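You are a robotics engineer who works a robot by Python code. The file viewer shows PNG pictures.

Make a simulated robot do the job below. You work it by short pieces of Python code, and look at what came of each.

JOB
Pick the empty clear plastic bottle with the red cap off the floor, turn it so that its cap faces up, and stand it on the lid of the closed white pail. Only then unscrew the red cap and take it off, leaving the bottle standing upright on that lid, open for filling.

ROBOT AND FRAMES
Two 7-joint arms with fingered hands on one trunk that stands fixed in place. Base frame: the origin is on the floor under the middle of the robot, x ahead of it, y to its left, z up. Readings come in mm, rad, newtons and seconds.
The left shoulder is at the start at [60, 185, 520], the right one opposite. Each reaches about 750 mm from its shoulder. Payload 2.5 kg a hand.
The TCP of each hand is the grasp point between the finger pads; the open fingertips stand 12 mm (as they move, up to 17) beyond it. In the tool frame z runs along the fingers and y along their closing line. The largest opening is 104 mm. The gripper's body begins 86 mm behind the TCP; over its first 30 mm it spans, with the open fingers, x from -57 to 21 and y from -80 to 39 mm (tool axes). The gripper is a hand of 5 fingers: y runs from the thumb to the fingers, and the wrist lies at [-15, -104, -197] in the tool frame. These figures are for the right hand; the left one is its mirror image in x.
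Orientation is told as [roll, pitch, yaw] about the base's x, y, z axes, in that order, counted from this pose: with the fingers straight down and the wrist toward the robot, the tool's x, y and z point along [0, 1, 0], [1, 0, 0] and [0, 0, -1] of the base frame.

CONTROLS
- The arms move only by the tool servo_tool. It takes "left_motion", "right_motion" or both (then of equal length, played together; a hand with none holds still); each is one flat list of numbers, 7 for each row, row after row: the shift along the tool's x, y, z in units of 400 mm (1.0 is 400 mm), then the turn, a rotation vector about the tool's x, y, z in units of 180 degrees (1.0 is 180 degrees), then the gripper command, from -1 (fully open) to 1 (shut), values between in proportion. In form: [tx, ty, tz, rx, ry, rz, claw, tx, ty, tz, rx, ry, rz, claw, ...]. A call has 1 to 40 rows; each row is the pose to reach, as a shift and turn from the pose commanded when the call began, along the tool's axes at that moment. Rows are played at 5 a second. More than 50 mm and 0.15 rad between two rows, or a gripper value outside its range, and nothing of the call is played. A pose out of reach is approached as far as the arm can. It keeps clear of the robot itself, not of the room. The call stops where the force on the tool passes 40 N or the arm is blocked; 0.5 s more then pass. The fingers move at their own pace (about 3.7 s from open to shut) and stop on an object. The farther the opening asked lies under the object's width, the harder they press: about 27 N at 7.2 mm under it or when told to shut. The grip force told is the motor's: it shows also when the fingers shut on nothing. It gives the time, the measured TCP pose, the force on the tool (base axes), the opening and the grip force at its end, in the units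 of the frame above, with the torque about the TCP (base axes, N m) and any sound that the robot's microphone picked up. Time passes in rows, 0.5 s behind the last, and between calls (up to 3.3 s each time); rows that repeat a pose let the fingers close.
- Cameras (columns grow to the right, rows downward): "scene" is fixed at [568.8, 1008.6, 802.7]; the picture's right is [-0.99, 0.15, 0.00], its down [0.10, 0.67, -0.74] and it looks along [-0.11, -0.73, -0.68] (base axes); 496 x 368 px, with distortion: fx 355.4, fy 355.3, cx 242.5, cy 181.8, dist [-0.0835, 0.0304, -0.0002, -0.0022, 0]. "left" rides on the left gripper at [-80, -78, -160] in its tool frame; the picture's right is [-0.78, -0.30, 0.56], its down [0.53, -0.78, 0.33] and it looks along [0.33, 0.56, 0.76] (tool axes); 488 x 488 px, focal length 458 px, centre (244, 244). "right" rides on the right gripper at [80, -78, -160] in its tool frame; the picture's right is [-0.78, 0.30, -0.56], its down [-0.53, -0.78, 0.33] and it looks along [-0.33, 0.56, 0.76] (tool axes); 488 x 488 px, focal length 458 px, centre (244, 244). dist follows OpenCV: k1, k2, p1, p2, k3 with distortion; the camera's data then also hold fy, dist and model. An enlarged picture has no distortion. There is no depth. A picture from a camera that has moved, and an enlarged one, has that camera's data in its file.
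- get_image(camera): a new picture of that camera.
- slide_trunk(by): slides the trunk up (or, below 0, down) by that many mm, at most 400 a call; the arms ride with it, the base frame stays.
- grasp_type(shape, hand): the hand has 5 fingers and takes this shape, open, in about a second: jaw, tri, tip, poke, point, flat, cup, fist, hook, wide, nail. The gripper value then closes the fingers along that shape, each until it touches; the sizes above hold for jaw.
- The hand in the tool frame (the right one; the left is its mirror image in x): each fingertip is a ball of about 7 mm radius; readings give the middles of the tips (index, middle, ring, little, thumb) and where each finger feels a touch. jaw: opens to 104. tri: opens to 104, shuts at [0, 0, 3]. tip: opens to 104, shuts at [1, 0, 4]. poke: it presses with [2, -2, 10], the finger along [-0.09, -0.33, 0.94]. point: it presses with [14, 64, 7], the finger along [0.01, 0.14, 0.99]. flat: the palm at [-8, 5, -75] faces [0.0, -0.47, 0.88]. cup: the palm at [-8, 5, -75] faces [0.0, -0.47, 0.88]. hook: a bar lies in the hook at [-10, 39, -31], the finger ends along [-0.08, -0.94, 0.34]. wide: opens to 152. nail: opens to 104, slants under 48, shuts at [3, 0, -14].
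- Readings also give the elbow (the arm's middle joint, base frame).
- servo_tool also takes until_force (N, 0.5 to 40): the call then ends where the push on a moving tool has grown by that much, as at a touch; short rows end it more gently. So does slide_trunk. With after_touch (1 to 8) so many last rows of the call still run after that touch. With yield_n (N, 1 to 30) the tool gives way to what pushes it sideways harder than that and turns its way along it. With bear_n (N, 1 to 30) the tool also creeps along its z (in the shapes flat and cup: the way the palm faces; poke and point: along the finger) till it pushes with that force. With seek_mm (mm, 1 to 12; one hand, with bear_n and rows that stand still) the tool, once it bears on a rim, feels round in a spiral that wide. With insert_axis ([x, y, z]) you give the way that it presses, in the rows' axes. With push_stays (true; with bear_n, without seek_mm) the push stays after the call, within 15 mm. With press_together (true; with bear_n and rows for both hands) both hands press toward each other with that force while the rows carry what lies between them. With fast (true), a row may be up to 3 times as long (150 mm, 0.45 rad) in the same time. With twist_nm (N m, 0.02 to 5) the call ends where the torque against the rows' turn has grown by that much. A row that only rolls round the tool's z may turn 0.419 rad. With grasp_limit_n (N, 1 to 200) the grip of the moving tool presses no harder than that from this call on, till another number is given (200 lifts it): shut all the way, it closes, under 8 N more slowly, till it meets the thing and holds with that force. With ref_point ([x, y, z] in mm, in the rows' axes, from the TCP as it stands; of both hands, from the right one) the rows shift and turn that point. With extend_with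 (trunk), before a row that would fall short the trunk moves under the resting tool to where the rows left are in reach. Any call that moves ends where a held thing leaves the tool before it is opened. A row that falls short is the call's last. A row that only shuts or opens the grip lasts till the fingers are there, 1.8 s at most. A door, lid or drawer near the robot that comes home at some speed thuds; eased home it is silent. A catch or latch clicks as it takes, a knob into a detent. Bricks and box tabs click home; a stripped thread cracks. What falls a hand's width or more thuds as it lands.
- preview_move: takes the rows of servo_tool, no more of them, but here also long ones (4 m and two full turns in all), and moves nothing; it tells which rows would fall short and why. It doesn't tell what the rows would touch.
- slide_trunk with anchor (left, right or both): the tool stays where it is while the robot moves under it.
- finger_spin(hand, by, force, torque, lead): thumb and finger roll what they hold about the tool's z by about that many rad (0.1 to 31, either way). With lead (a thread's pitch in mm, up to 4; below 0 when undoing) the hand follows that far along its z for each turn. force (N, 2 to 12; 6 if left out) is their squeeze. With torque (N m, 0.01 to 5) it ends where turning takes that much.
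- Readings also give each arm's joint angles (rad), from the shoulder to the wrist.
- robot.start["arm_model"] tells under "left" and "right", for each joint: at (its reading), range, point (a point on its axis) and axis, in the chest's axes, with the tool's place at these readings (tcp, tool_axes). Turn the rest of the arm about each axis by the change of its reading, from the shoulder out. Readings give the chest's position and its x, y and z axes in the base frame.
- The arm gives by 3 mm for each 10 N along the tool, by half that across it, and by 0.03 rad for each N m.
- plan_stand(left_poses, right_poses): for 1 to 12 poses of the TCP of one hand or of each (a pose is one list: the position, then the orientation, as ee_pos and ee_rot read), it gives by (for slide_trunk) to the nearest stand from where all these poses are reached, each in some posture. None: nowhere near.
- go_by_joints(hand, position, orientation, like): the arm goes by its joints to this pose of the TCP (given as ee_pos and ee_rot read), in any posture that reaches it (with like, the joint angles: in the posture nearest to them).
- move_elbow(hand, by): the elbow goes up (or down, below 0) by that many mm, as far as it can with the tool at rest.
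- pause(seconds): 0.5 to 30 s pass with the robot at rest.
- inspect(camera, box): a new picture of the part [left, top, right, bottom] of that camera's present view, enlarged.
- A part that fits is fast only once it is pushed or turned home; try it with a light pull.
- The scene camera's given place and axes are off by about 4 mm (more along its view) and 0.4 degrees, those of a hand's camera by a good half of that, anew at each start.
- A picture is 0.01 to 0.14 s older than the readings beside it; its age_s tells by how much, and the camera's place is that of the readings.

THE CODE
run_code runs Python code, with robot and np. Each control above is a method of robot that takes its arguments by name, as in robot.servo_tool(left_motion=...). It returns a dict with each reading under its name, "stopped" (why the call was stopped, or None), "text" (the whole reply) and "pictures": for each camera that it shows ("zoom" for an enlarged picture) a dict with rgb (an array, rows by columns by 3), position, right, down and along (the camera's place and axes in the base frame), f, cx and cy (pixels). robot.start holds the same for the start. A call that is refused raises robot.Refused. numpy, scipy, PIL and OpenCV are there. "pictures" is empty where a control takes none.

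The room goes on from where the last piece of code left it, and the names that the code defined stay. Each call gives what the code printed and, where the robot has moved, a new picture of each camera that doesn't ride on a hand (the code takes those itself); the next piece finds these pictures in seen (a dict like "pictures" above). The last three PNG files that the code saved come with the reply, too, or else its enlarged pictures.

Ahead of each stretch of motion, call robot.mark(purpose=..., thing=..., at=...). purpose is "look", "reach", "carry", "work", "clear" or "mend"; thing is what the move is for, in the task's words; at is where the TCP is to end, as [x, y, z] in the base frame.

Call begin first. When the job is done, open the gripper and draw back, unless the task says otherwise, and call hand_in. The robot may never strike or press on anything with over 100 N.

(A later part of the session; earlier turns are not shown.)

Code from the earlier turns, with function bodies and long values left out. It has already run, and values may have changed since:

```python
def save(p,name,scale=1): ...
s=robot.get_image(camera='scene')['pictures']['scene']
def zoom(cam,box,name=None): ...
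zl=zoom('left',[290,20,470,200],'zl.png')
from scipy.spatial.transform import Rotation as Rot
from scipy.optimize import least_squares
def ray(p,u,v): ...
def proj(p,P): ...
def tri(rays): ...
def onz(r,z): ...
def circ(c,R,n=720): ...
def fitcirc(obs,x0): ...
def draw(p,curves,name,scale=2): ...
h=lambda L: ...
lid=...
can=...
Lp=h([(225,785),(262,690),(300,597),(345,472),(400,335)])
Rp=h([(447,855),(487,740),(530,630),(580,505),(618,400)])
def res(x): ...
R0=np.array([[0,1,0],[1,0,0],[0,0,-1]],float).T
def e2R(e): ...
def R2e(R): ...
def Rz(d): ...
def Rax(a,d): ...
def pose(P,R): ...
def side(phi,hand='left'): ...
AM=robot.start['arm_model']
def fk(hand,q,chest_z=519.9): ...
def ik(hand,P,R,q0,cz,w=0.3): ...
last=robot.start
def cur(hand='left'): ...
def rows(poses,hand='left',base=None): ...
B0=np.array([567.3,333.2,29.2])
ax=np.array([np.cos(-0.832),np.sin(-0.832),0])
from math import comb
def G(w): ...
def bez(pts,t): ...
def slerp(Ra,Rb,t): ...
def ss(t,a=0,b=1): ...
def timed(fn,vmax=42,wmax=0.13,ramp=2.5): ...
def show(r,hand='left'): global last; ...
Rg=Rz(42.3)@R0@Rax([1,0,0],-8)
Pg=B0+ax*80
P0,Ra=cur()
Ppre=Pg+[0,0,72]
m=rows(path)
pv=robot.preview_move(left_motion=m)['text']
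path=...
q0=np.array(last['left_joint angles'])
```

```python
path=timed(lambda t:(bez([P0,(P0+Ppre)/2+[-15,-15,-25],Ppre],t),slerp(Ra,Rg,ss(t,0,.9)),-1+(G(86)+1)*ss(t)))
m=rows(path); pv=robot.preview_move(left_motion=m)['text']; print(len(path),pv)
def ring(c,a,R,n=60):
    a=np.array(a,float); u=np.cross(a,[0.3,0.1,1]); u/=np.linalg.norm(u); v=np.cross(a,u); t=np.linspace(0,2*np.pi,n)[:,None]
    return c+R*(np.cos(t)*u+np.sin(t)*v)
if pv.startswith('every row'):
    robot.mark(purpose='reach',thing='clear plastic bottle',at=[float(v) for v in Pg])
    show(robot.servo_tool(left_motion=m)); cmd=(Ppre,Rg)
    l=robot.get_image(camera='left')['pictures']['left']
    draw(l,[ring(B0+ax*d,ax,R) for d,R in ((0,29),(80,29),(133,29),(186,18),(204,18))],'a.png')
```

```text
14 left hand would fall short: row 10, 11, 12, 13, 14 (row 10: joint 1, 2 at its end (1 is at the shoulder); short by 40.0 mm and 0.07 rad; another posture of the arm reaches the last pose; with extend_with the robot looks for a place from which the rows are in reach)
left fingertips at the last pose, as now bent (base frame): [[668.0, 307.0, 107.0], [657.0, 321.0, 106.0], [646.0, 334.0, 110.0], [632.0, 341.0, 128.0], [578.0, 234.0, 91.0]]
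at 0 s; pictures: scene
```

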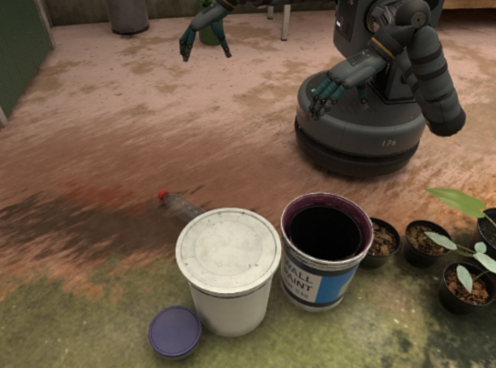

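```python
def track(path,q,cz,hand='left',sub=3,pr=True):
    P,R,_=fk(hand,q,cz); out=[]
    for (P2,R2,*_) in path:
        for k in range(1,sub+1):
            q,e=ik(hand,P+(P2-P)*k/sub,slerp(R,R2,k/sub),q,cz,w=3)
        P,R=P2,R2; out.append(q)
        if pr: print(P2.round(),q.round(2),round(e,1),'elbow',fk(hand,q,cz)[2][3].round())
    return out
_=track(path,q0,520)
import itertools
for off in itertools.product((-60,0,60),(-60,0,60),(-80,0,80)):
    pa=timed(lambda t:(bez([P0,(P0+Ppre)/2+np.array(off),Ppre],t),slerp(Ra,Rg,ss(t,0,.9)),-1))
    print(off,robot.preview_move(left_motion=rows(pa))['text'].split('\n')[0][:135])
```

```text
[266. 370. 395.] [-0.36  0.95  1.24  2.37  1.44 -1.89  0.21] 0.0 elbow [ 16. 415. 384.]
[285. 363. 376.] [-0.38  0.93  1.12  2.39  1.34 -1.8   0.23] 0.0 elbow [ 14. 412. 381.]
[312. 353. 348.] [-0.4   0.94  0.93  2.4   1.18 -1.66  0.32] 0.0 elbow [ 15. 412. 381.]
[341. 343. 320.] [-0.38  0.98  0.7   2.38  0.99 -1.54  0.47] 0.0 elbow [ 24. 416. 385.]
[370. 334. 293.] [-0.27  1.03  0.42  2.34  0.8  -1.46  0.65] 0.0 elbow [ 42. 421. 389.]
[399. 325. 267.] [-0.06  1.    0.1   2.26  0.59 -1.46  0.8 ] 0.0 elbow [ 71. 413. 375.]
[430. 317. 241.] [ 0.11  0.88 -0.12  2.15  0.39 -1.5   0.87] 0.0 elbow [100. 390. 349.]
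[460. 308. 216.] [ 0.23  0.74 -0.26  2.    0.21 -1.5   0.93] 0.0 elbow [126. 363. 328.]
[492. 301. 191.] [ 0.33  0.62 -0.36  1.81  0.06 -1.47  0.99] 0.0 elbow [151. 336. 315.]
[524. 293. 167.] [ 0.43  0.51 -0.42  1.6  -0.05 -1.4   1.05] 0.0 elbow [177. 309. 309.]
[556. 286. 144.] [ 0.53  0.4  -0.47  1.35 -0.12 -1.3   1.11] 0.0 elbow [203. 283. 312.]
[589. 280. 121.] [ 0.65  0.3  -0.51  1.04 -0.17 -1.16  1.15] 0.0 elbow [233. 256. 324.]
[612. 276. 106.] [ 0.77  0.22 -0.53  0.76 -0.21 -1.02  1.18] 0.0 elbow [257. 234. 341.]
[621. 274. 100.] [ 0.84  0.18 -0.54  0.6  -0.23 -0.94  1.21] 0.0 elbow [270. 222. 353.]
(-60, -60, -80) every row is in reach
(-60, -60, 0) every row is in reach
(-60, -60, 80) left hand would fall short: row 9, 10, 11, 12, 13, 14 (row 9: joint 1, 2 at its end (1 is at the shoulder); short by 3.0 mm and 0.0 rad
(-60, 0, -80) every row is in reach
(-60, 0, 0) every row is in reach
(-60, 0, 80) left hand would fall short: row 10, 11, 12, 13, 14 (row 10: joint 1, 2 at its end (1 is at the shoulder); short by 38.0 mm and 0.035 ra
(-60, 60, -80) every row is in reach
(-60, 60, 0) every row is in reach
(-60, 60, 80) every row is in reach
(0, -60, -80) every row is in reach
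(0, -60, 0) every row is in reach
(0, -60, 80) left hand would fall short: row 10, 11, 12, 13, 14 (row 10: joint 1, 2 at its end (1 is at the shoulder); short by 38.0 mm and 0.052 ra
(0, 0, -80) every row is in reach
(0, 0, 0) every row is in reach
(0, 0, 80) left hand would fall short: row 10, 11, 12, 13, 14 (row 10: joint 1, 2 at its end (1 is at the shoulder); short by 32.0 mm and 0.035 ra
(0, 60, -80) every row is in reach
(0, 60, 0) every row is in reach
(0, 60, 80) left hand would fall short: row 10, 11, 12, 13, 14 (row 10: joint 1, 2 at its end (1 is at the shoulder); short by 30.0 mm and 0.035 ra
(60, -60, -80) every row is in reach
(60, -60, 0) left hand would fall short: row 10, 11, 12, 13, 14 (row 10: joint 1, 2 at its end (1 is at the shoulder); short by 32.0 mm and 0.07 rad
(60, -60, 80) left hand would fall short: row 10, 11, 12, 13, 14, 15 (row 10: joint 1, 2 at its end (1 is at the shoulder); short by 4.0 mm and 0.0 r
(60, 0, -80) every row is in reach
(60, 0, 0) every row is in reach
(60, 0, 80) left hand would fall short: row 10, 11, 12, 13, 14 (row 10: joint 1, 2 at its end (1 is at the shoulder); short by 28.0 mm and 0.052 ra
(60, 60, -80) every row is in reach
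(60, 60, 0) every row is in reach
(60, 60, 80) left hand would fall short: row 10, 11, 12, 13, 14 (row 10: joint 1, 2 at its end (1 is at the shoulder); short by 27.0 mm and 0.035 ra
at 0 s; pictures: scene
```

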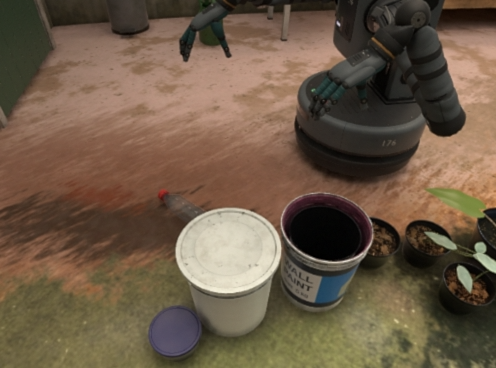

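```python
path=timed(lambda t:(bez([P0,(P0+Ppre)/2+[-10,-10,-90],Ppre],t),slerp(Ra,Rg,ss(t,0,.9)),-1+(G(86)+1)*ss(t)))
m=rows(path); pv=robot.preview_move(left_motion=m)['text']; print(len(path),pv)
if pv.startswith('every row'):
    robot.mark(purpose='reach',thing='clear plastic bottle',at=[float(v) for v in Pg])
    show(robot.servo_tool(left_motion=m)); cmd=(Ppre,Rg)
    l=robot.get_image(camera='left')['pictures']['left']
    draw(l,[ring(B0+ax*d,ax,R) for d,R in ((0,29),(80,29),(133,29),(186,18),(204,18))],'a.png')
```

```text
14 every row is in reach
left fingertips at the last pose, as now bent (base frame): [[668.0, 307.0, 107.0], [657.0, 321.0, 106.0], [646.0, 334.0, 110.0], [632.0, 341.0, 128.0], [578.0, 234.0, 91.0]]
t: 4.3
left_ee_pos: [620.6, 273.9, 102.8]
left_ee_rot: [-0.003, -0.137, 0.74]
left_wrist_force: [-0.1, 0.2, 0.1]
left_wrist_torque: [0.03, -0.01, 0.0]
left_grip_width: 86.2
left_grasp_force: 0.1
left_shape: jaw
left_fingertips: [[-5.9, 49.8, 3.7], [11.5, 50.3, 4.2], [27.3, 51.2, -0.1], [42.0, 48.3, -14.3], [-0.3, -51.1, 3.8]]
left_joint angles: [0.833, 0.195, -0.562, 0.644, -0.199, -0.963, 1.211]
left_elbow: [268.1, 228.3, 351.6]
left joints allow a turn about the tool's z of: [0.873, -0.175]
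trunk travel left (down, up): [-75.0, 775.0]
chest position: [2.5, 0.9, 520.0]
at 4 s; pictures: scene, a.png
```

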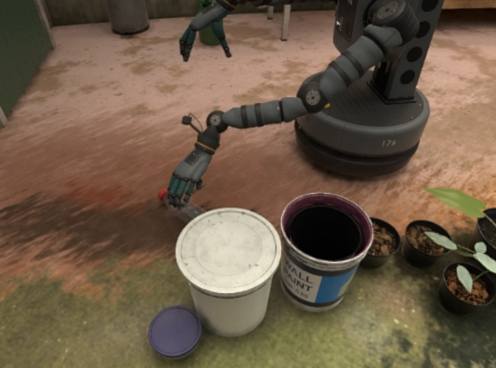

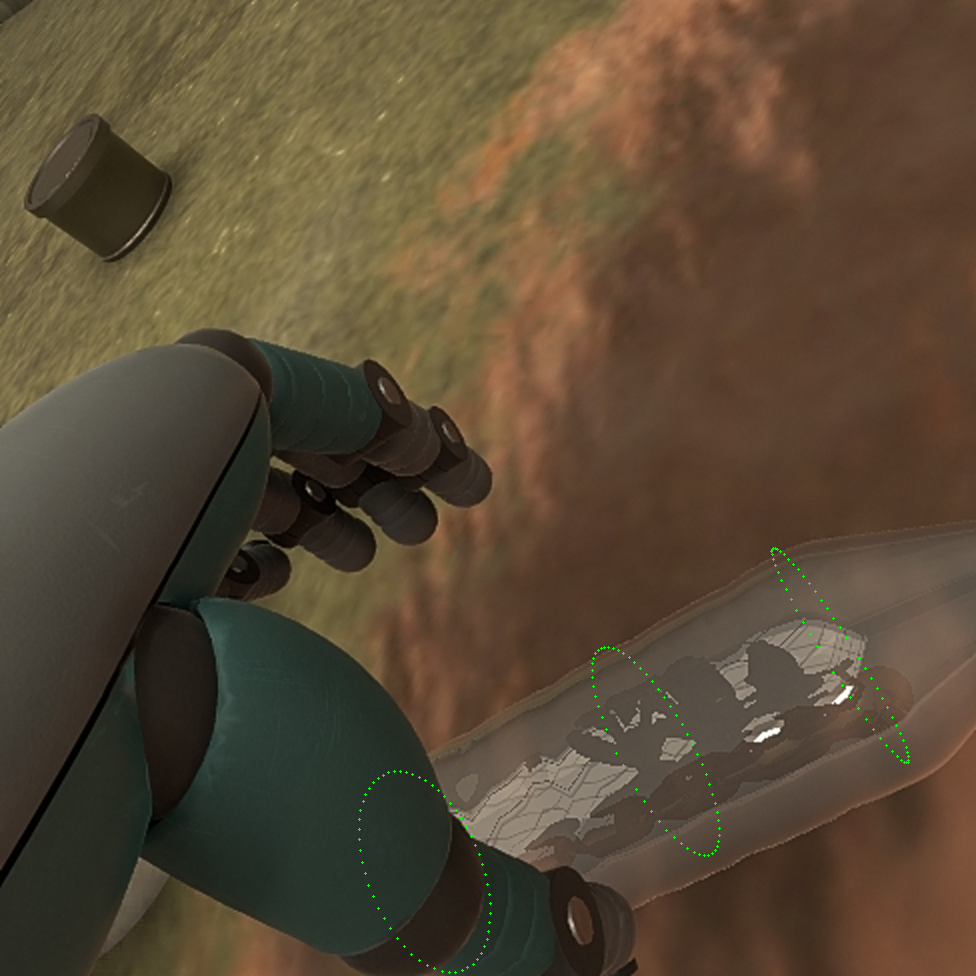

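```python
l1=l
N1=h([(440,750),(530,699),(620,643),(700,597),(770,558),(640,908),(720,868),(800,832),(900,786)])
def res(x):
    b=np.array([x[0],333,x[3]]); a=np.array([np.cos(x[1]),np.sin(x[1]),0]); out=[]
    for p,pts,w in ((zl,Lp+Rp,.4),(l1,N1,1)):
      for u,v in pts:
        o,d=ray(p,u,v); n=np.cross(d,a); n/=np.linalg.norm(n); out.append(w*(abs((o-b)@n)-x[2]))
    return out+[(x[3]-x[2])*wz]
for wz in (0.01,5):
    f=least_squares(res,[567,-0.83,29,29]); print(f.x,np.degrees(f.x[1]),f.fun.round(1))
    b=np.array([f.x[0],333,f.x[3]]); a=np.array([np.cos(f.x[1]),np.sin(f.x[1]),0]); print(b+a*80, cur()[1].T@(b+a*80-(cur()[0]-[0,0,73])))
```

```text
[552.693  -0.829  27.65   46.785] -47.5107846772675 [ 0.4  0.4  0.2  0.6  0.4  0.1 -0.2  0.   0.3  0.2 -0.3 -0.6  0.2  0.1 -0.3  0.3 -0.3 -0.1 -0.   0.2]
[606.729 274.008  46.785] [  9.378  -7.756 -18.243]
[563.853  -0.834  29.759  29.778] -47.7933034673058 [ 0.5  0.6  0.4  0.8  0.7 -1.  -1.3 -1.2 -1.  -1.1 -0.6 -0.8  0.1  0.1 -0.2  1.   0.3  0.4  0.3  0.1]
[617.597 273.742  29.778] [ 1.907 -2.305 -0.301]
at 4 s; pictures: none, as the robot has not moved
```

```python
robot.mark(purpose='reach',thing='clear plastic bottle',at=[619.,272.,30.])
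show(robot.slide_trunk(by=-73))
if last['stopped'] is None and np.linalg.norm(last['left_wrist_force'])<3:
    m=[]
    for g in (G(70),G(56),1,1,1,1): m+=[0,-2.2/400,0,0,0,0,g]
    show(robot.servo_tool(left_motion=m,grasp_limit_n=15))
l=robot.get_image(camera='left')['pictures']['left']; save(l,'l.png',2)
```

```text
t: 5.7
left_ee_pos: [622.8, 273.4, 28.8]
left_ee_rot: [-0.001, -0.137, 0.739]
left_wrist_force: [0.3, 0.1, -0.9]
left_wrist_torque: [0.01, -0.02, 0.0]
left_grip_width: 86.3
left_grasp_force: 0.1
left_shape: jaw
left_fingertips: [[-5.9, 49.8, 3.7], [11.5, 50.3, 4.2], [27.3, 51.2, -0.1], [42.0, 48.3, -14.3], [-0.3, -51.1, 3.8]]
left_joint angles: [0.836, 0.201, -0.586, 0.644, -0.182, -0.965, 1.218]
left_elbow: [267.5, 226.5, 280.4]
trunk travel left (down, up): [-2.0, 848.0]
chest position: [2.7, 0.0, 446.3]
t: 7.6
left_ee_pos: [620.4, 271.1, 28.5]
left_ee_rot: [-0.001, -0.137, 0.739]
left_wrist_force: [0.5, -0.8, 0.5]
left_mean force: [-0.16, 0.07, 0.35]
left_wrist_torque: [0.03, 0.01, 0.04]
left_grip_width: 50.6
left_grasp_force: 14.7
left_shape: jaw
left_fingertips: [[-5.2, 33.7, 4.2], [11.5, 32.5, 4.2], [28.2, 32.2, 0.1], [41.7, 30.0, -12.3], [-0.8, -33.8, 3.6]]
left_touch: [[-6.7, 27.9, 3.7], [10.3, 27.3, 3.3], [27.1, 27.0, 0.5], [42.4, 23.7, -9.6], [-1.7, -27.8, 3.3]]
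left_joint angles: [0.826, 0.204, -0.586, 0.665, -0.182, -0.977, 1.222]
left_elbow: [267.9, 228.3, 276.8]
left joints allow a turn about the tool's z of: [0.873, -0.175]
trunk travel left (down, up): [-2.0, 848.0]
chest position: [2.7, 0.0, 446.3]
at 8 s; pictures: scene, l.png
```

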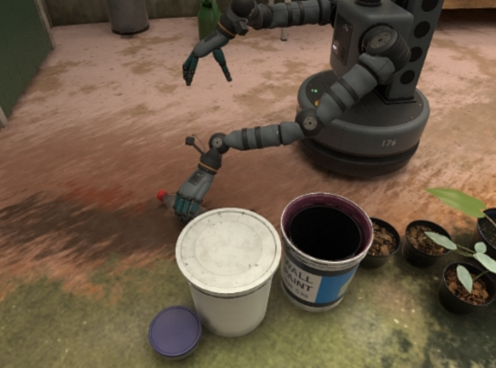

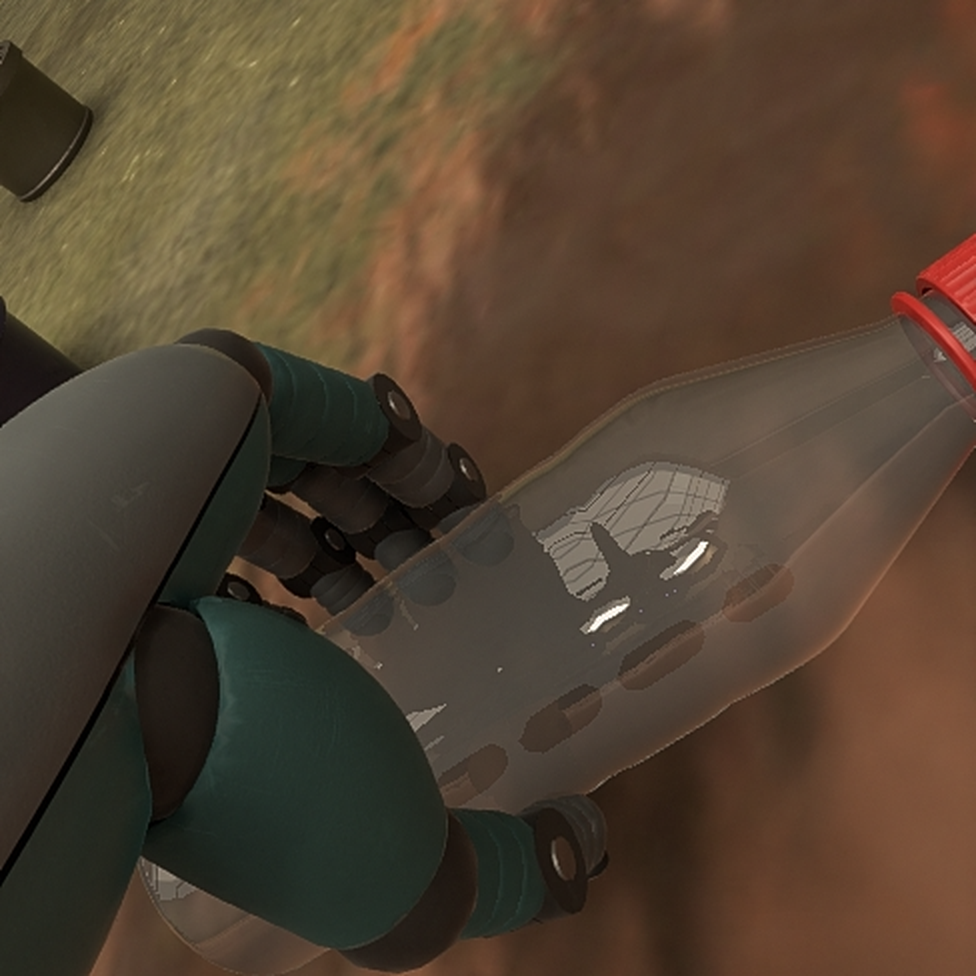

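```python
l2=l; pose2=cur()
robot.mark(purpose='carry',thing='clear plastic bottle',at=[526.,542.,305.])
show(robot.slide_trunk(by=174))
l=robot.get_image(camera='left')['pictures']['left']; save(l,'l.png',2)
P,R=cur(); u,v=proj(s,P)[0]; print(u,v)
zs5=zoom('scene',[int(u-70),int(v-55),int(u+60),int(v+42)]); 
draw(zs5,[ring(P-R[:,0]*(d-80),R[:,0],r_) for d,r_ in ((0,28.5),(133,28.5),(186,18),(204,18))],'a.png')
```

```text
t: 10.3
left_ee_pos: [619.8, 271.5, 203.5]
left_ee_rot: [-0.001, -0.137, 0.739]
left_wrist_force: [-1.0, -0.4, 0.3]
left_wrist_torque: [-0.01, 0.04, 0.0]
left_grip_width: 48.9
left_grasp_force: 15.3
left_shape: jaw
left_fingertips: [[-5.6, 31.6, 3.8], [11.5, 32.5, 4.2], [27.9, 31.7, -0.3], [42.0, 29.4, -12.2], [0.2, -33.5, 2.7]]
left_touch: [[-5.7, 28.4, 2.7], [11.7, 27.1, 2.4], [26.9, 26.5, -0.8], [42.0, 24.3, -10.7], [-0.5, -29.1, 4.3]]
left_joint angles: [0.82, 0.208, -0.586, 0.679, -0.182, -0.984, 1.22]
left_elbow: [265.4, 230.3, 450.9]
trunk travel left (down, up): [-176.0, 674.0]
chest position: [3.3, 1.6, 619.7]
182.59114562412412 164.06436707919417
at 10 s; pictures: scene, l.png, a.png
```

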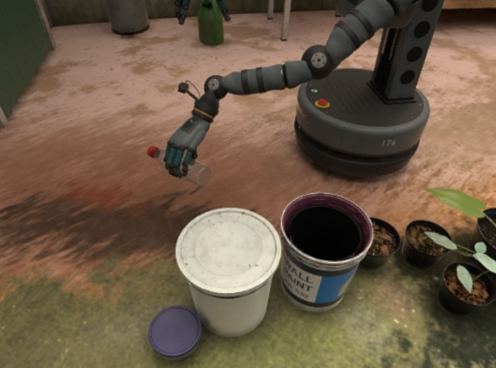

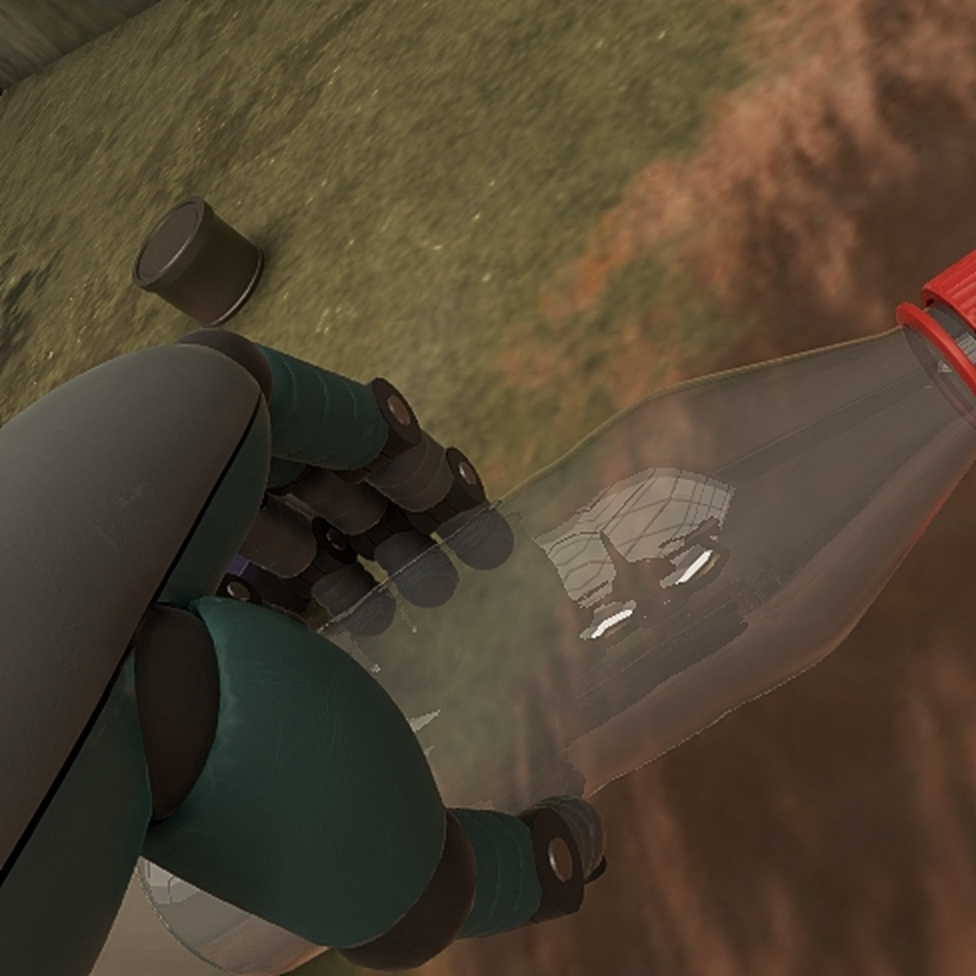

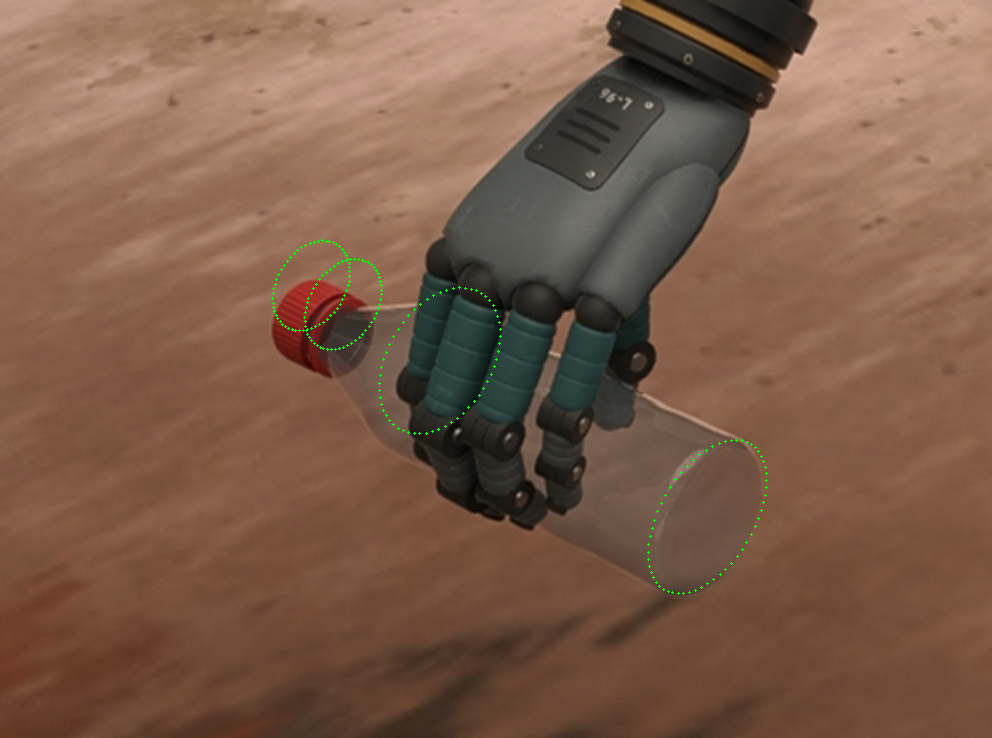

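```python
l3=l; P,R=cur()
Hs=h([(320,630),(410,565),(500,500),(560,460),(630,405),(590,793),(650,757),(720,718),(830,652)])
Ss=h([(545,530),(600,558),(660,588),(640,390),(690,414),(745,440)])
def bott(x):
    a=R@np.array([-1,x[3],x[4]]); a/=np.linalg.norm(a); return P+R@x[:3],a
def res(x):
    b,a=bott(x); out=[]
    for u,v in Hs:
        o,d=ray(l3,u,v); n=np.cross(d,a); n/=np.linalg.norm(n); out.append(abs((o-b)@n)-x[5])
    o,d=ray(l3,903/2-.5,303/2-.5); n=np.cross(d,a); n/=np.linalg.norm(n); out.append(2*(abs((o-b)@n)-18.2))
    for u,v in Ss:
        o,d=ray(zs5,u+x[6],v+x[7]); n=np.cross(d,a); n/=np.linalg.norm(n); out.append(.7*(abs((o-b)@n)-x[5]))
    for dd,(u,v) in zip((1,178,193),h([(708,517),(338,334),(311,323)])):
        out+=list(.7*(proj(zs5,b+a*dd)[0]-[u+x[6],v+x[7]]))
    for u,v in h([(140,865),(160,912),(200,952),(255,974)]):
        o,d=ray(l3,u,v); t=((b+a*2-o)@a)/(d@a); out.append(.5*(np.linalg.norm(o+t*d-b-a*2)-(x[5]-1)))
    return out+[x[6]*.1,x[7]*.1]
f=least_squares(res,[80,0,0,0,0,29,0,0]); print(f.x,np.degrees(f.x[3:5]),f.fun.round(1))
b,a=bott(f.x); bt=R.T@(b-P); at_=R.T@a; print(bt,at_)
rg=[ring(b+a*d,a,r_) for d,r_ in ((1,28.5),(133,29),(178,18.2),(202,18))]
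tips=P+np.array(last['left_fingertips'])@R.T
draw(l3,rg+[tips],'a.png'); draw(zs5,rg+[tips],'b.png')
```

```text
[85.19  -6.596  1.32   0.043  0.038 29.535 13.261  1.256] [2.45  2.197] [-0.1  0.3  0.6  0.3  1.2  0.2 -0.1 -0.  -0.6 -1.4 -0.4 -0.4 -0.6 -0.4 -0.4 -0.5 -1.2 -0.5  0.9  0.8  0.5 -0.2 -0.2  0.1 -0.1  0.4  1.3  0.1]
[85.19  -6.596  1.32 ] [-0.998  0.043  0.038]
at 10 s; pictures: a.png, b.png
```

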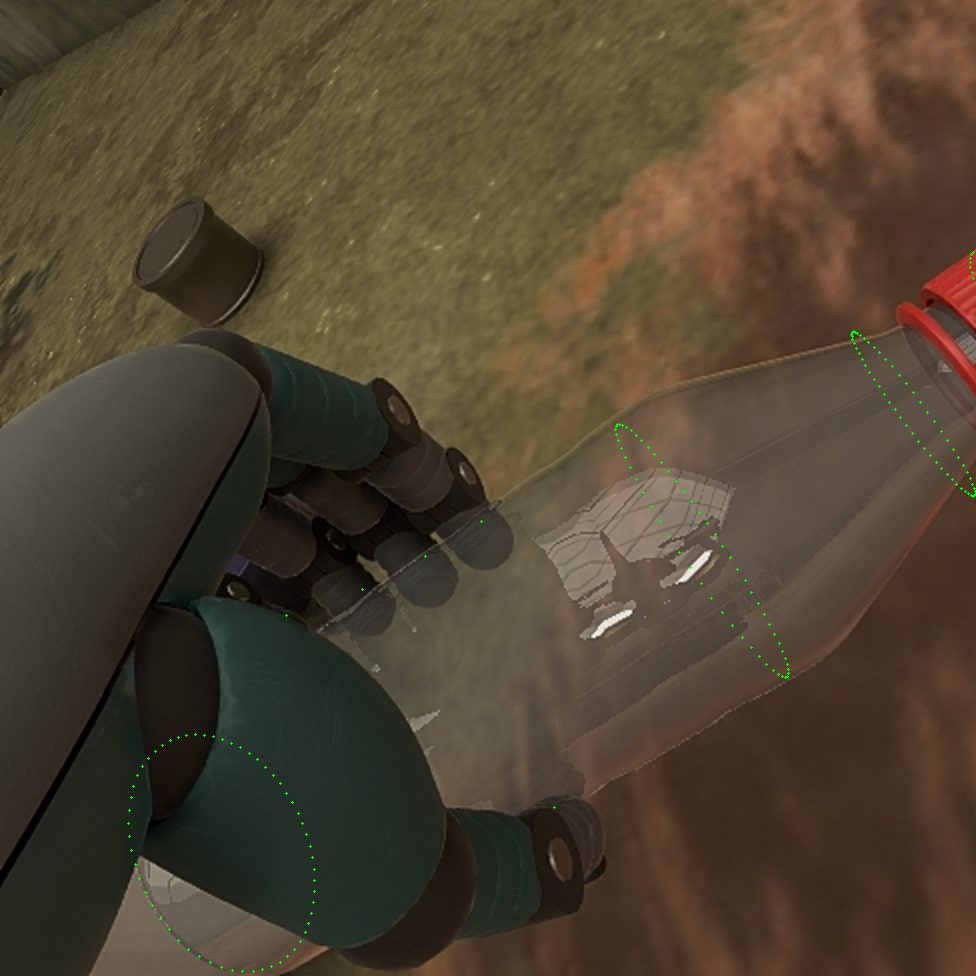

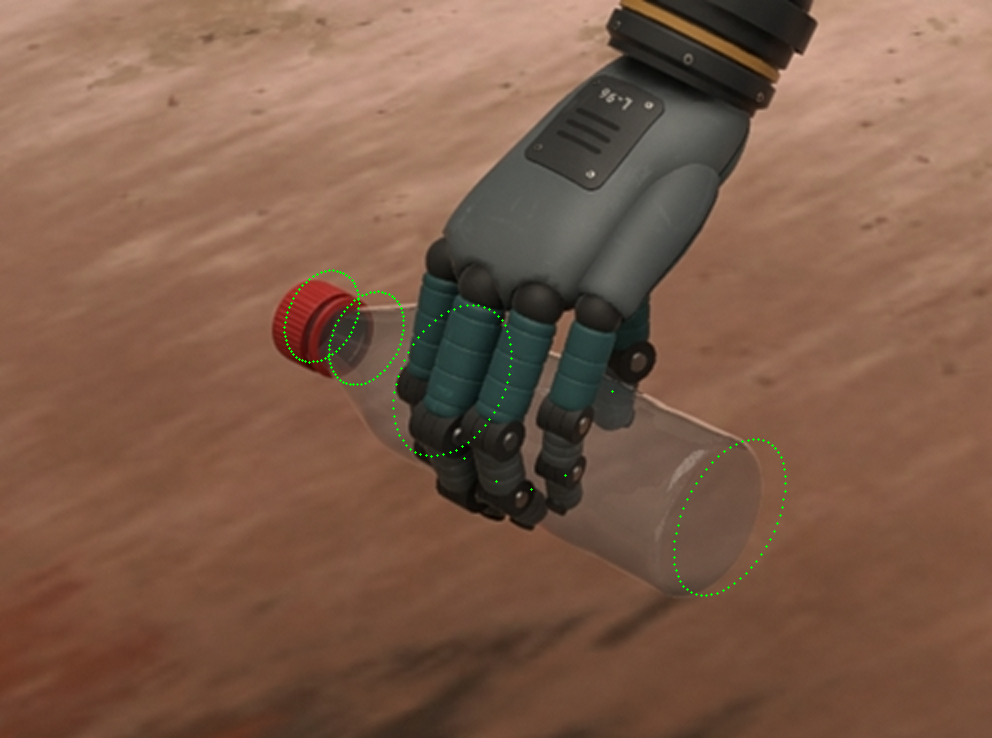

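```python
def res(x):
    b,a=bott(x); out=[]
    for u,v in Hs:
        o,d=ray(l3,u,v); n=np.cross(d,a); n/=np.linalg.norm(n); out.append(abs((o-b)@n)-x[5])
    o,d=ray(l3,903/2-.5,303/2-.5); n=np.cross(d,a); n/=np.linalg.norm(n); out.append(2*(abs((o-b)@n)-18.2))
    Q,_=tri([(o,d),(b,a)]); out.append((Q-b)@a-x[8])
    for u,v in Ss:
        o,d=ray(zs5,u+x[6],v+x[7]); n=np.cross(d,a); n/=np.linalg.norm(n); out.append(.7*(abs((o-b)@n)-x[5]))
    for dd,(u,v) in zip((1,x[8],x[8]+15),h([(708,517),(338,334),(311,323)])):
        out+=list(.7*(proj(zs5,b+a*dd)[0]-[u+x[6],v+x[7]]))
    for u,v in h([(140,865),(160,912),(200,952),(255,974)]):
        o,d=ray(l3,u,v); t=((b+a*2-o)@a)/(d@a); out.append(.5*(np.linalg.norm(o+t*d-b-a*2)-(x[5]-1)))
    return out+[x[6]*.2,x[7]*.2]
f=least_squares(res,[80,0,0,0,0,29,0,0,180]); print(f.x,np.degrees(f.x[3:5]),f.fun.round(1))
b,a=bott(f.x); bt=R.T@(b-P); at_=R.T@a; print(bt,at_)
def align(u,v):
    n=np.cross(u,v); return Rot.from_rotvec(n/np.linalg.norm(n)*np.arctan2(np.linalg.norm(n),u@v)).as_matrix()
Rp=side(12); Rp=align(Rp@at_,np.array([0,0,1.]))@Rp
spot=np.array([526,545,224.])
Pp=spot+[0,0,18]-Rp@bt
print(Pp,R2e(Rp))
path=timed(lambda t:(bez([P,P+[-30,30,150],Pp+[10,-40,70],Pp],t),slerp(R,Rp,ss(t,0,.85)),1),vmax=35,wmax=0.135)
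m=rows(path); print(len(path),robot.preview_move(left_motion=m)['text'])
_=track(path,np.array(last['left_joint angles']),620)
print(np.array([p+r@bt for p,r,_ in path]).round())
```

```text
[ 81.963  -6.788  -1.712   0.036   0.046  29.224   7.602  -5.386 183.878] [2.06  2.608] [-0.8 -0.2  0.4  0.2  1.3  0.3 -0.1 -0.1 -0.9 -0.6  0.2 -0.  -0.1 -0.2 -0.2 -0.3 -0.4  0.6  0.1 -0.   0.4 -0.3 -0.5  0.   0.4  0.3  0.9  1.5 -1.1]
[81.963 -6.788 -1.712] [-0.998  0.036  0.045]
[523.226 548.337 324.147] [-1.616 -0.036  1.781]
18 left hand would fall short: row 15, 16, 17, 18 (row 15: joint 7 at its end (1 is at the shoulder); short by 18.0 mm and 0.087 rad; another posture of the arm reaches the last pose; with extend_with the robot looks for a place from which the rows are in reach)
left fingertips at the last pose, as now bent (base frame): [[520.0, 580.0, 331.0], [521.0, 581.0, 314.0], [518.0, 581.0, 298.0], [507.0, 576.0, 282.0], [533.0, 516.0, 323.0]]
[618. 274. 213.] [ 0.81  0.23 -0.58  0.73 -0.17 -1.02  1.2 ] 0.0 elbow [264. 234. 449.]
[613. 281. 234.] [ 0.75  0.29 -0.55  0.92 -0.14 -1.11  1.18] 0.0 elbow [252. 252. 441.]
[605. 295. 263.] [ 0.66  0.38 -0.5   1.16 -0.13 -1.17  1.23] 0.0 elbow [231. 276. 431.]
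[598. 311. 284.] [ 0.57  0.45 -0.44  1.32 -0.15 -1.17  1.32] 0.0 elbow [210. 294. 422.]
[592. 326. 299.] [ 0.49  0.49 -0.37  1.43 -0.18 -1.13  1.42] 0.0 elbow [190. 306. 416.]
[586. 340. 311.] [ 0.41  0.52 -0.31  1.51 -0.22 -1.08  1.53] 0.0 elbow [172. 313. 410.]
[581. 355. 322.] [ 0.33  0.53 -0.25  1.56 -0.29 -1.02  1.64] 0.0 elbow [155. 316. 404.]
[576. 369. 330.] [ 0.26  0.52 -0.18  1.58 -0.36 -0.94  1.77] 0.0 elbow [141. 316. 397.]
[571. 384. 338.] [ 0.2   0.5  -0.11  1.59 -0.46 -0.86  1.9 ] 0.0 elbow [128. 311. 391.]
[566. 399. 344.] [ 0.16  0.46 -0.03  1.58 -0.57 -0.78  2.04] 0.0 elbow [119. 303. 384.]
[561. 415. 349.] [ 0.13  0.41  0.04  1.55 -0.7  -0.69  2.2 ] 0.0 elbow [113. 292. 377.]
[556. 431. 353.] [ 0.12  0.34  0.13  1.51 -0.86 -0.6   2.38] 0.0 elbow [112. 278. 371.]
[551. 449. 356.] [ 0.13  0.29  0.21  1.44 -1.07 -0.52  2.61] 0.0 elbow [114. 265. 367.]
[545. 469. 357.] [ 0.15  0.27  0.25  1.36 -1.3  -0.48  2.93] 0.0 elbow [119. 262. 367.]
[538. 494. 356.] [ 0.26  0.08  0.58  1.32 -1.57 -0.25  3.  ] 10.0 elbow [146. 218. 365.]
[529. 525. 346.] [ 0.31  0.09  0.7   1.26 -1.57 -0.15  3.  ] 20.2 elbow [155. 222. 369.]
[525. 543. 332.] [ 0.32  0.12  0.75  1.21 -1.57 -0.1   3.  ] 26.0 elbow [158. 231. 372.]
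[523. 548. 324.] [ 0.32  0.13  0.76  1.18 -1.57 -0.09  3.  ] 29.2 elbow [158. 234. 372.]
[[558. 329. 213.]
 [552. 336. 232.]
 [542. 348. 254.]
 [534. 360. 265.]
 [529. 370. 271.]
 [525. 380. 274.]
 [523. 390. 276.]
 [522. 400. 277.]
 [522. 409. 277.]
 [523. 420. 277.]
 [525. 430. 277.]
 [528. 442. 277.]
 [531. 455. 276.]
 [534. 471. 276.]
 [536. 492. 273.]
 [532. 522. 264.]
 [527. 540. 250.]
 [526. 545. 242.]]
at 10 s; pictures: scene
```

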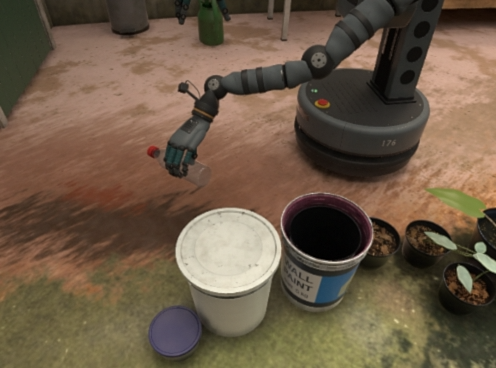

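```python
def carry(phi):
    Rp=side(phi); Rp=align(Rp@at_,np.array([0,0,1.]))@Rp
    Pp=spot+[0,0,18]-Rp@bt
    return timed(lambda t:(bez([P,P+[-30,30,150],Pp+[10,-40,70],Pp],t),slerp(R,Rp,ss(t,0,.85)),1),vmax=35,wmax=0.135),Pp,Rp
for phi in (-15,-8,0,5):
    path,Pp,Rp=carry(phi)
    ext=path+[(Pp-[0,0,25],Rp,1)]
    print(phi,len(path),robot.preview_move(left_motion=rows(ext))['text'].split('\n')[0])
    qs=track(ext,np.array(last['left_joint angles']),620,pr=False); print(qs[-1],[p.round() for p in fk('left',qs[-1],620)[2][3:]])
```

```text
-15 17 left hand would fall short: row 18 (row 18: the arm is stretched; short by 7.0 mm and 0.0 rad; the last pose is in reach with the trunk moved by -100.0 mm; with extend_with the robot looks for a place from which the rows are in reach)
[ 0.528  0.643 -0.082  0.157  0.162  0.812  2.047] [array([187., 345., 443.]), array([214., 396., 381.]), array([308., 497., 275.]), array([358., 518., 278.])]
-8 17 every row is in reach
[ 0.377  0.518  0.383  0.471 -0.078  0.609  1.931] [array([162., 325., 412.]), array([204., 372., 356.]), array([316., 474., 272.]), array([364., 500., 275.])]
0 18 every row is in reach
[ 0.417  0.31   0.852  0.644 -0.518  0.514  1.919] [array([175., 281., 394.]), array([221., 328., 343.]), array([328., 445., 271.]), array([372., 478., 275.])]
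5 18 every row is in reach
[ 0.523  0.194  1.168  0.693 -0.848  0.539  1.927] [array([198., 255., 398.]), array([244., 302., 346.]), array([337., 428., 271.]), array([378., 465., 275.])]
at 10 s; pictures: scene
```

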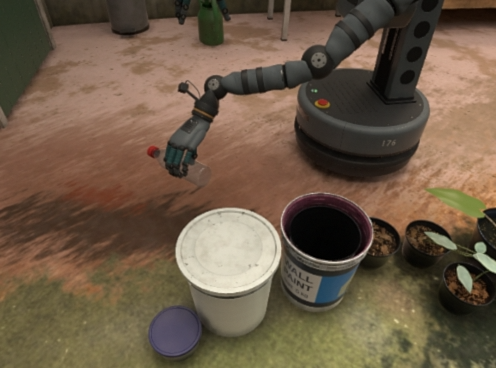

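```python
for phi in (30,38,45,55):
    path,Pp,Rp=carry(phi)
    ext=path+[(Pp-[0,0,25],Rp,1)]
    print(phi,len(path),robot.preview_move(left_motion=rows(ext))['text'].split('\n')[0])
    qs=track(ext,np.array(last['left_joint angles']),620,pr=False); print(qs[-1],[p.round() for p in fk('left',qs[-1],620)[2][3:]]); print(np.array(qs)[:,4:].T.round(2))
```

```text
30 19 left hand would fall short: row 16, 17, 18, 19, 20 (row 16: joint 7 at its end (1 is at the shoulder); short by 27.0 mm and 0.14 rad; another posture of the arm reaches the last pose; with extend_with the robot looks for a place from which the rows are in reach)
[ 0.377  0.106  0.596  1.114 -1.571 -0.544  3.002] [array([174., 224., 378.]), array([242., 266., 351.]), array([386., 361., 336.]), array([410., 410., 329.])]
[[-0.17 -0.15 -0.17 -0.21 -0.28 -0.35 -0.44 -0.53 -0.64 -0.74 -0.85 -0.96 -1.06 -1.15 -1.51 -1.57 -1.57 -1.57 -1.57 -1.57]
 [-1.02 -1.11 -1.18 -1.2  -1.19 -1.16 -1.13 -1.1  -1.07 -1.04 -1.03 -1.02 -1.02 -1.04 -0.83 -0.74 -0.65 -0.59 -0.57 -0.54]
 [ 1.2   1.19  1.26  1.36  1.47  1.59  1.72  1.86  2.01  2.17  2.34  2.52  2.7   2.89  3.    3.    3.    3.    3.    3.  ]]
38 19 left hand would fall short: row 15, 16, 17, 18, 19, 20 (row 15: joint 7 at its end (1 is at the shoulder); short by 6.0 mm and 0.035 rad; the last pose is in reach with the trunk moved by -100.0 mm; with extend_with the robot looks for a place from which the rows are in reach)
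[ 0.424  0.108  0.531  1.065 -1.571 -0.731  3.002] [array([186., 224., 383.]), array([257., 261., 357.]), array([407., 346., 342.]), array([424., 398., 334.])]
[[-0.17 -0.16 -0.19 -0.25 -0.32 -0.41 -0.5  -0.61 -0.71 -0.82 -0.92 -1.01 -1.09 -1.16 -1.56 -1.57 -1.57 -1.57 -1.57 -1.57]
 [-1.02 -1.11 -1.19 -1.21 -1.21 -1.2  -1.18 -1.16 -1.15 -1.14 -1.15 -1.16 -1.18 -1.2  -0.98 -0.93 -0.85 -0.78 -0.76 -0.73]
 [ 1.2   1.2   1.27  1.38  1.51  1.63  1.77  1.92  2.07  2.23  2.4   2.57  2.75  2.93  3.    3.    3.    3.    3.    3.  ]]
45 20 left hand would fall short: row 16, 17, 18, 19, 20, 21 (row 16: joint 7 at its end (1 is at the shoulder); short by 14.0 mm and 0.105 rad; the last pose is in reach with the trunk moved by -150.0 mm; with extend_with the robot looks for a place from which the rows are in reach)
[ 0.474  0.111  0.485  1.009 -1.571 -0.878  3.002] [array([198., 224., 390.]), array([270., 258., 363.]), array([424., 336., 347.]), array([436., 389., 339.])]
[[-0.17 -0.16 -0.2  -0.26 -0.34 -0.43 -0.52 -0.62 -0.72 -0.82 -0.91 -1.   -1.07 -1.13 -1.18 -1.57 -1.57 -1.57 -1.57 -1.57 -1.57]
 [-1.02 -1.11 -1.19 -1.22 -1.23 -1.23 -1.22 -1.22 -1.22 -1.22 -1.23 -1.25 -1.27 -1.3  -1.33 -1.11 -1.08 -1.   -0.93 -0.91 -0.88]
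 [ 1.2   1.2   1.28  1.39  1.5   1.63  1.76  1.9   2.05  2.2   2.35  2.51  2.67  2.83  3.    3.    3.    3.    3.    3.    3.  ]]
55 20 left hand would fall short: row 15, 16, 17, 18, 19, 20, 21 (row 15: joint 7 at its end (1 is at the shoulder); short by 3.0 mm and 0.017 rad; the last pose is in reach with the trunk moved by -100.0 mm; with extend_with the robot looks for a place from which the rows are in reach)
[ 0.55   0.118  0.438  0.92  -1.571 -1.059  3.002] [array([215., 225., 402.]), array([289., 255., 374.]), array([446., 325., 356.]), array([450., 379., 347.])]
[[-0.17 -0.16 -0.22 -0.3  -0.39 -0.49 -0.59 -0.69 -0.79 -0.89 -0.97 -1.04 -1.1  -1.15 -1.52 -1.57 -1.57 -1.57 -1.57 -1.57 -1.57]
 [-1.02 -1.12 -1.2  -1.24 -1.26 -1.27 -1.28 -1.29 -1.3  -1.32 -1.35 -1.38 -1.41 -1.45 -1.31 -1.28 -1.26 -1.19 -1.12 -1.1  -1.06]
 [ 1.2   1.21  1.3   1.42  1.54  1.67  1.81  1.95  2.1   2.25  2.41  2.56  2.73  2.89  3.    3.    3.    3.    3.    3.    3.  ]]
at 10 s; pictures: scene
```

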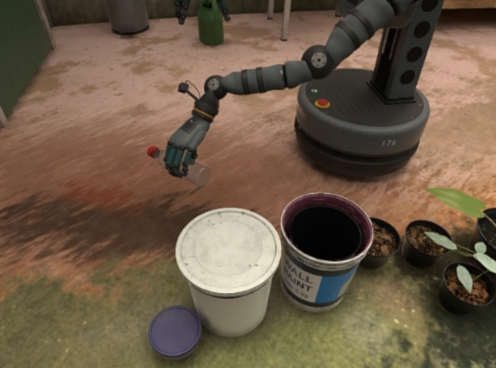

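```python
def upr(phi):
    Rp=side(phi); return align(Rp@at_,np.array([0,0,1.]))@Rp
def carry(phi0,phi,e0=.8,s1=.6):
    Rp=upr(phi); Pp=spot+[0,0,18]-Rp@bt
    return timed(lambda t:(bez([P,P+[-30,30,150],Pp+[10,-40,70],Pp],t),Rz((phi-phi0)*ss(t,s1,1))@slerp(R,upr(phi0),ss(t,0,e0)),1),vmax=35,wmax=0.135),Pp,Rp
for phi0,phi in ((0,0),(5,5),(0,12),(-10,12),(-20,12),(0,20),(-10,20),(-20,20)):
    path,Pp,Rp=carry(phi0,phi,.7,.55)
    Pc=spot+[0,0,245]
    tr=[(bez([Pp-[0,0,18],Pp+[-90,-30,0],Pc+[-70,-40,40],Pc],t),slerp(Rp,R0,ss(t,.2,1)),-1) for t in np.linspace(0,1,11)]
    ext=path+tr+[(spot+[0,0,198],Rz(y)@R0,1) for y in (0,25,50,75)]
    print(phi0,phi,len(path),robot.preview_move(left_motion=rows(ext))['text'].split('\n')[0])
    qs=track(ext,np.array(last['left_joint angles']),620,pr=False); q=qs[len(path)]; print('  ',q,[p.round() for p in fk('left',q,620)[2][5:]],qs[-4],'maxstep',np.abs(np.diff(qs[:len(path)],axis=0)).max().round(2))
```

```text
0 0 19 left hand would fall short: row 31, 33, 34 (row 31: joint 1 at its end (1 is at the shoulder); short by 12.0 mm and 0.0 rad; another posture of the arm reaches the last pose; with extend_with the robot looks for a place from which the rows are in reach)
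   [ 0.451  0.255  1.007  0.713 -0.814  0.514  2.068] [array([328., 445., 278.]), array([372., 478., 282.])] [-1.152  2.289  0.01   0.593  0.218  0.822  2.152] maxstep 0.23
5 5 19 every row is in reach
   [ 0.585  0.15   1.335  0.757 -1.141  0.57   2.058] [array([337., 428., 278.]), array([378., 465., 282.])] [ 1.26   0.797  0.146  0.441 -2.607  1.332  2.352] maxstep 0.68
0 12 19 every row is in reach
   [ 0.601  0.096  1.306  0.775 -0.839  0.513  1.767] [array([353., 406., 278.]), array([389., 448., 282.])] [-1.152  2.289  0.01   0.593  0.218  0.822  2.152] maxstep 0.23
-10 12 18 every row is in reach
   [ 0.494  0.142  1.025  0.775 -0.353  0.444  1.547] [array([353., 406., 278.]), array([389., 448., 282.])] [-1.152  2.172  0.388  0.641  2.862 -0.794 -0.816] maxstep 0.24
-20 12 19 every row is in reach
   [0.421 0.197 0.805 0.775 0.083 0.431 1.32 ] [array([353., 406., 278.]), array([389., 448., 282.])] [-1.152  2.172  0.388  0.641  2.862 -0.794 -0.816] maxstep 0.24
0 20 19 left hand would fall short: row 31 (row 31: joint 1, 5 at its end (1 is at the shoulder); short by 24.0 mm and 0.0 rad; another posture of the arm reaches the last pose; with extend_with the robot looks for a place from which the rows are in reach)
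   [ 0.722  0.049  1.517  0.734 -0.803  0.591  1.513] [array([374., 383., 278.]), array([404., 429., 282.])] [-1.152  2.172  0.388  0.641  2.862 -0.794 -0.816] maxstep 0.24
-10 20 19 left hand would fall short: row 31 (row 31: joint 1, 5 at its end (1 is at the shoulder); short by 24.0 mm and 0.0 rad; another posture of the arm reaches the last pose; with extend_with the robot looks for a place from which the rows are in reach)
   [ 0.621  0.069  1.246  0.735 -0.387  0.53   1.344] [array([374., 383., 278.]), array([404., 429., 282.])] [-1.152  2.172  0.388  0.641  2.862 -0.794 -0.816] maxstep 0.24
-20 20 20 left hand would fall short: row 32 (row 32: joint 1, 5 at its end (1 is at the shoulder); short by 24.0 mm and 0.0 rad; another posture of the arm reaches the last pose; with extend_with the robot looks for a place from which the rows are in reach)
   [0.539 0.108 1.008 0.735 0.023 0.513 1.153] [array([374., 383., 279.]), array([404., 429., 282.])] [-1.152  2.172  0.388  0.641  2.862 -0.794 -0.816] maxstep 0.24
at 10 s; pictures: scene
```

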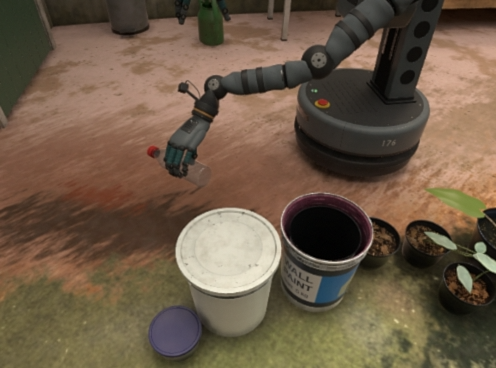

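```python
def dcyl(p,c):
    dr=np.hypot(p[0]-c[0],p[1]-c[1])-c[3]; dz=p[2]-c[2]
    return np.hypot(max(dr,0),max(dz,0)) if max(dr,dz)>0 else max(dr,dz)
path,Pp,Rp=carry(-10,14,.7,.55)
qs=track(path,np.array(last['left_joint angles']),620,pr=False)
mn=1e9
for (p,r,_),q in zip(path,qs):
    pts=fk('left',q,620)[2]
    c=[min(dcyl(x,o) for o in (lid,can))-42 for x in (pts[4],pts[5],pts[6])]+[min(dcyl(x,o) for o in (lid,can) for x in ring(p+r@bt,r@at_,29,24))]
    mn=min(mn,min(c)); print(p.round(),q.round(2),np.round(c))
m=rows(path); pv=robot.preview_move(left_motion=m)['text']; print(pv)
if pv.startswith('every row') and mn>12:
    robot.mark(purpose='carry',thing='clear plastic bottle',at=[float(v) for v in Pp-[0,0,18]])
    show(robot.servo_tool(left_motion=m))
    P,R=cur(); b=P+R@bt; a=R@at_; print(b,a)
    rg=[ring(b+a*d,a,r_) for d,r_ in ((1,28.5),(140,29),(184,18.2),(208,18))]
    l=robot.get_image(camera='left')['pictures']['left']; draw(l,rg,'l.png')
    zs6=zoom('scene',[150,110,320,270]); draw(zs6,rg,'a.png')
```

```text
[618. 274. 212.] [ 0.81  0.23 -0.58  0.73 -0.17 -1.02  1.2 ] [253. 276. 234. 123.]
[613. 280. 233.] [ 0.75  0.3  -0.55  0.93 -0.13 -1.1   1.18] [241. 279. 235. 116.]
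[606. 293. 259.] [ 0.65  0.39 -0.48  1.17 -0.1  -1.13  1.23] [222. 276. 231. 105.]
[600. 305. 277.] [ 0.56  0.46 -0.42  1.31 -0.08 -1.1   1.29] [209. 269. 225.  96.]
[596. 316. 290.] [ 0.47  0.5  -0.35  1.41 -0.08 -1.04  1.37] [199. 258. 217.  89.]
[591. 328. 301.] [ 0.38  0.53 -0.27  1.48 -0.09 -0.95  1.46] [191. 240. 209.  83.]
[587. 339. 311.] [ 0.3   0.54 -0.2   1.53 -0.11 -0.86  1.54] [186. 223. 200.  77.]
[582. 351. 319.] [ 0.23  0.54 -0.12  1.55 -0.14 -0.75  1.63] [182. 205. 187.  71.]
[578. 363. 327.] [ 0.17  0.51 -0.03  1.56 -0.18 -0.63  1.71] [180. 187. 172.  65.]
[574. 376. 334.] [ 0.12  0.46  0.06  1.54 -0.22 -0.51  1.78] [179. 169. 156.  59.]
[569. 390. 340.] [ 0.1   0.4   0.15  1.51 -0.26 -0.38  1.84] [180. 151. 140.  54.]
[564. 405. 346.] [ 0.09  0.34  0.25  1.46 -0.28 -0.24  1.88] [180. 133. 124.  50.]
[559. 422. 351.] [ 0.11  0.29  0.34  1.4  -0.29 -0.1   1.91] [180. 114. 107.  47.]
[553. 442. 355.] [ 0.14  0.24  0.44  1.32 -0.27  0.03  1.92] [179.  96.  91.  46.]
[545. 470. 357.] [ 0.2   0.17  0.57  1.25 -0.28  0.12  1.89] [180.  83.  79.  48.]
[536. 500. 355.] [ 0.29  0.1   0.72  1.2  -0.33  0.15  1.78] [184.  78.  72.  45.]
[529. 526. 345.] [ 0.41  0.05  0.91  1.1  -0.37  0.22  1.64] [189.  70.  61.  36.]
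[524. 543. 332.] [ 0.49  0.05  1.03  0.97 -0.38  0.32  1.54] [185.  57.  47.  22.]
[523. 548. 324.] [ 0.51  0.08  1.05  0.91 -0.37  0.36  1.53] [180.  48.  39.  14.]
every row is in reach
left fingertips at the last pose, as now bent (base frame): [[519.0, 580.0, 331.0], [520.0, 581.0, 314.0], [517.0, 581.0, 298.0], [506.0, 576.0, 282.0], [534.0, 516.0, 323.0]]
t: 14.7
left_ee_pos: [523.4, 549.2, 324.7]
left_ee_rot: [-1.621, -0.037, 1.818]
left_wrist_force: [0.3, -0.2, 0.8]
left_wrist_torque: [0.0, 0.01, -0.01]
left_grip_width: 48.9
left_grasp_force: 14.9
left_shape: jaw
left_fingertips: [[-5.6, 31.6, 3.8], [11.5, 32.5, 4.2], [27.9, 31.7, -0.3], [42.0, 29.4, -12.2], [0.2, -33.5, 2.7]]
left_touch: [[-6.1, 27.3, 3.4], [11.7, 27.0, 2.7], [27.0, 27.1, 0.1], [42.1, 24.2, -9.7], [-0.4, -28.8, 3.6]]
left_joint angles: [0.506, 0.072, 1.061, 0.922, -0.389, 0.367, 1.539]
left_elbow: [199.1, 221.4, 389.8]
left joints allow a turn about the tool's z of: [0.349, -2.618]
trunk travel left (down, up): [-176.0, 674.0]
chest position: [2.8, 2.0, 619.9]
[526.648 546.15  242.56 ] [-0.004 -0.002  1.   ]
at 15 s; pictures: scene, l.png, a.png
```

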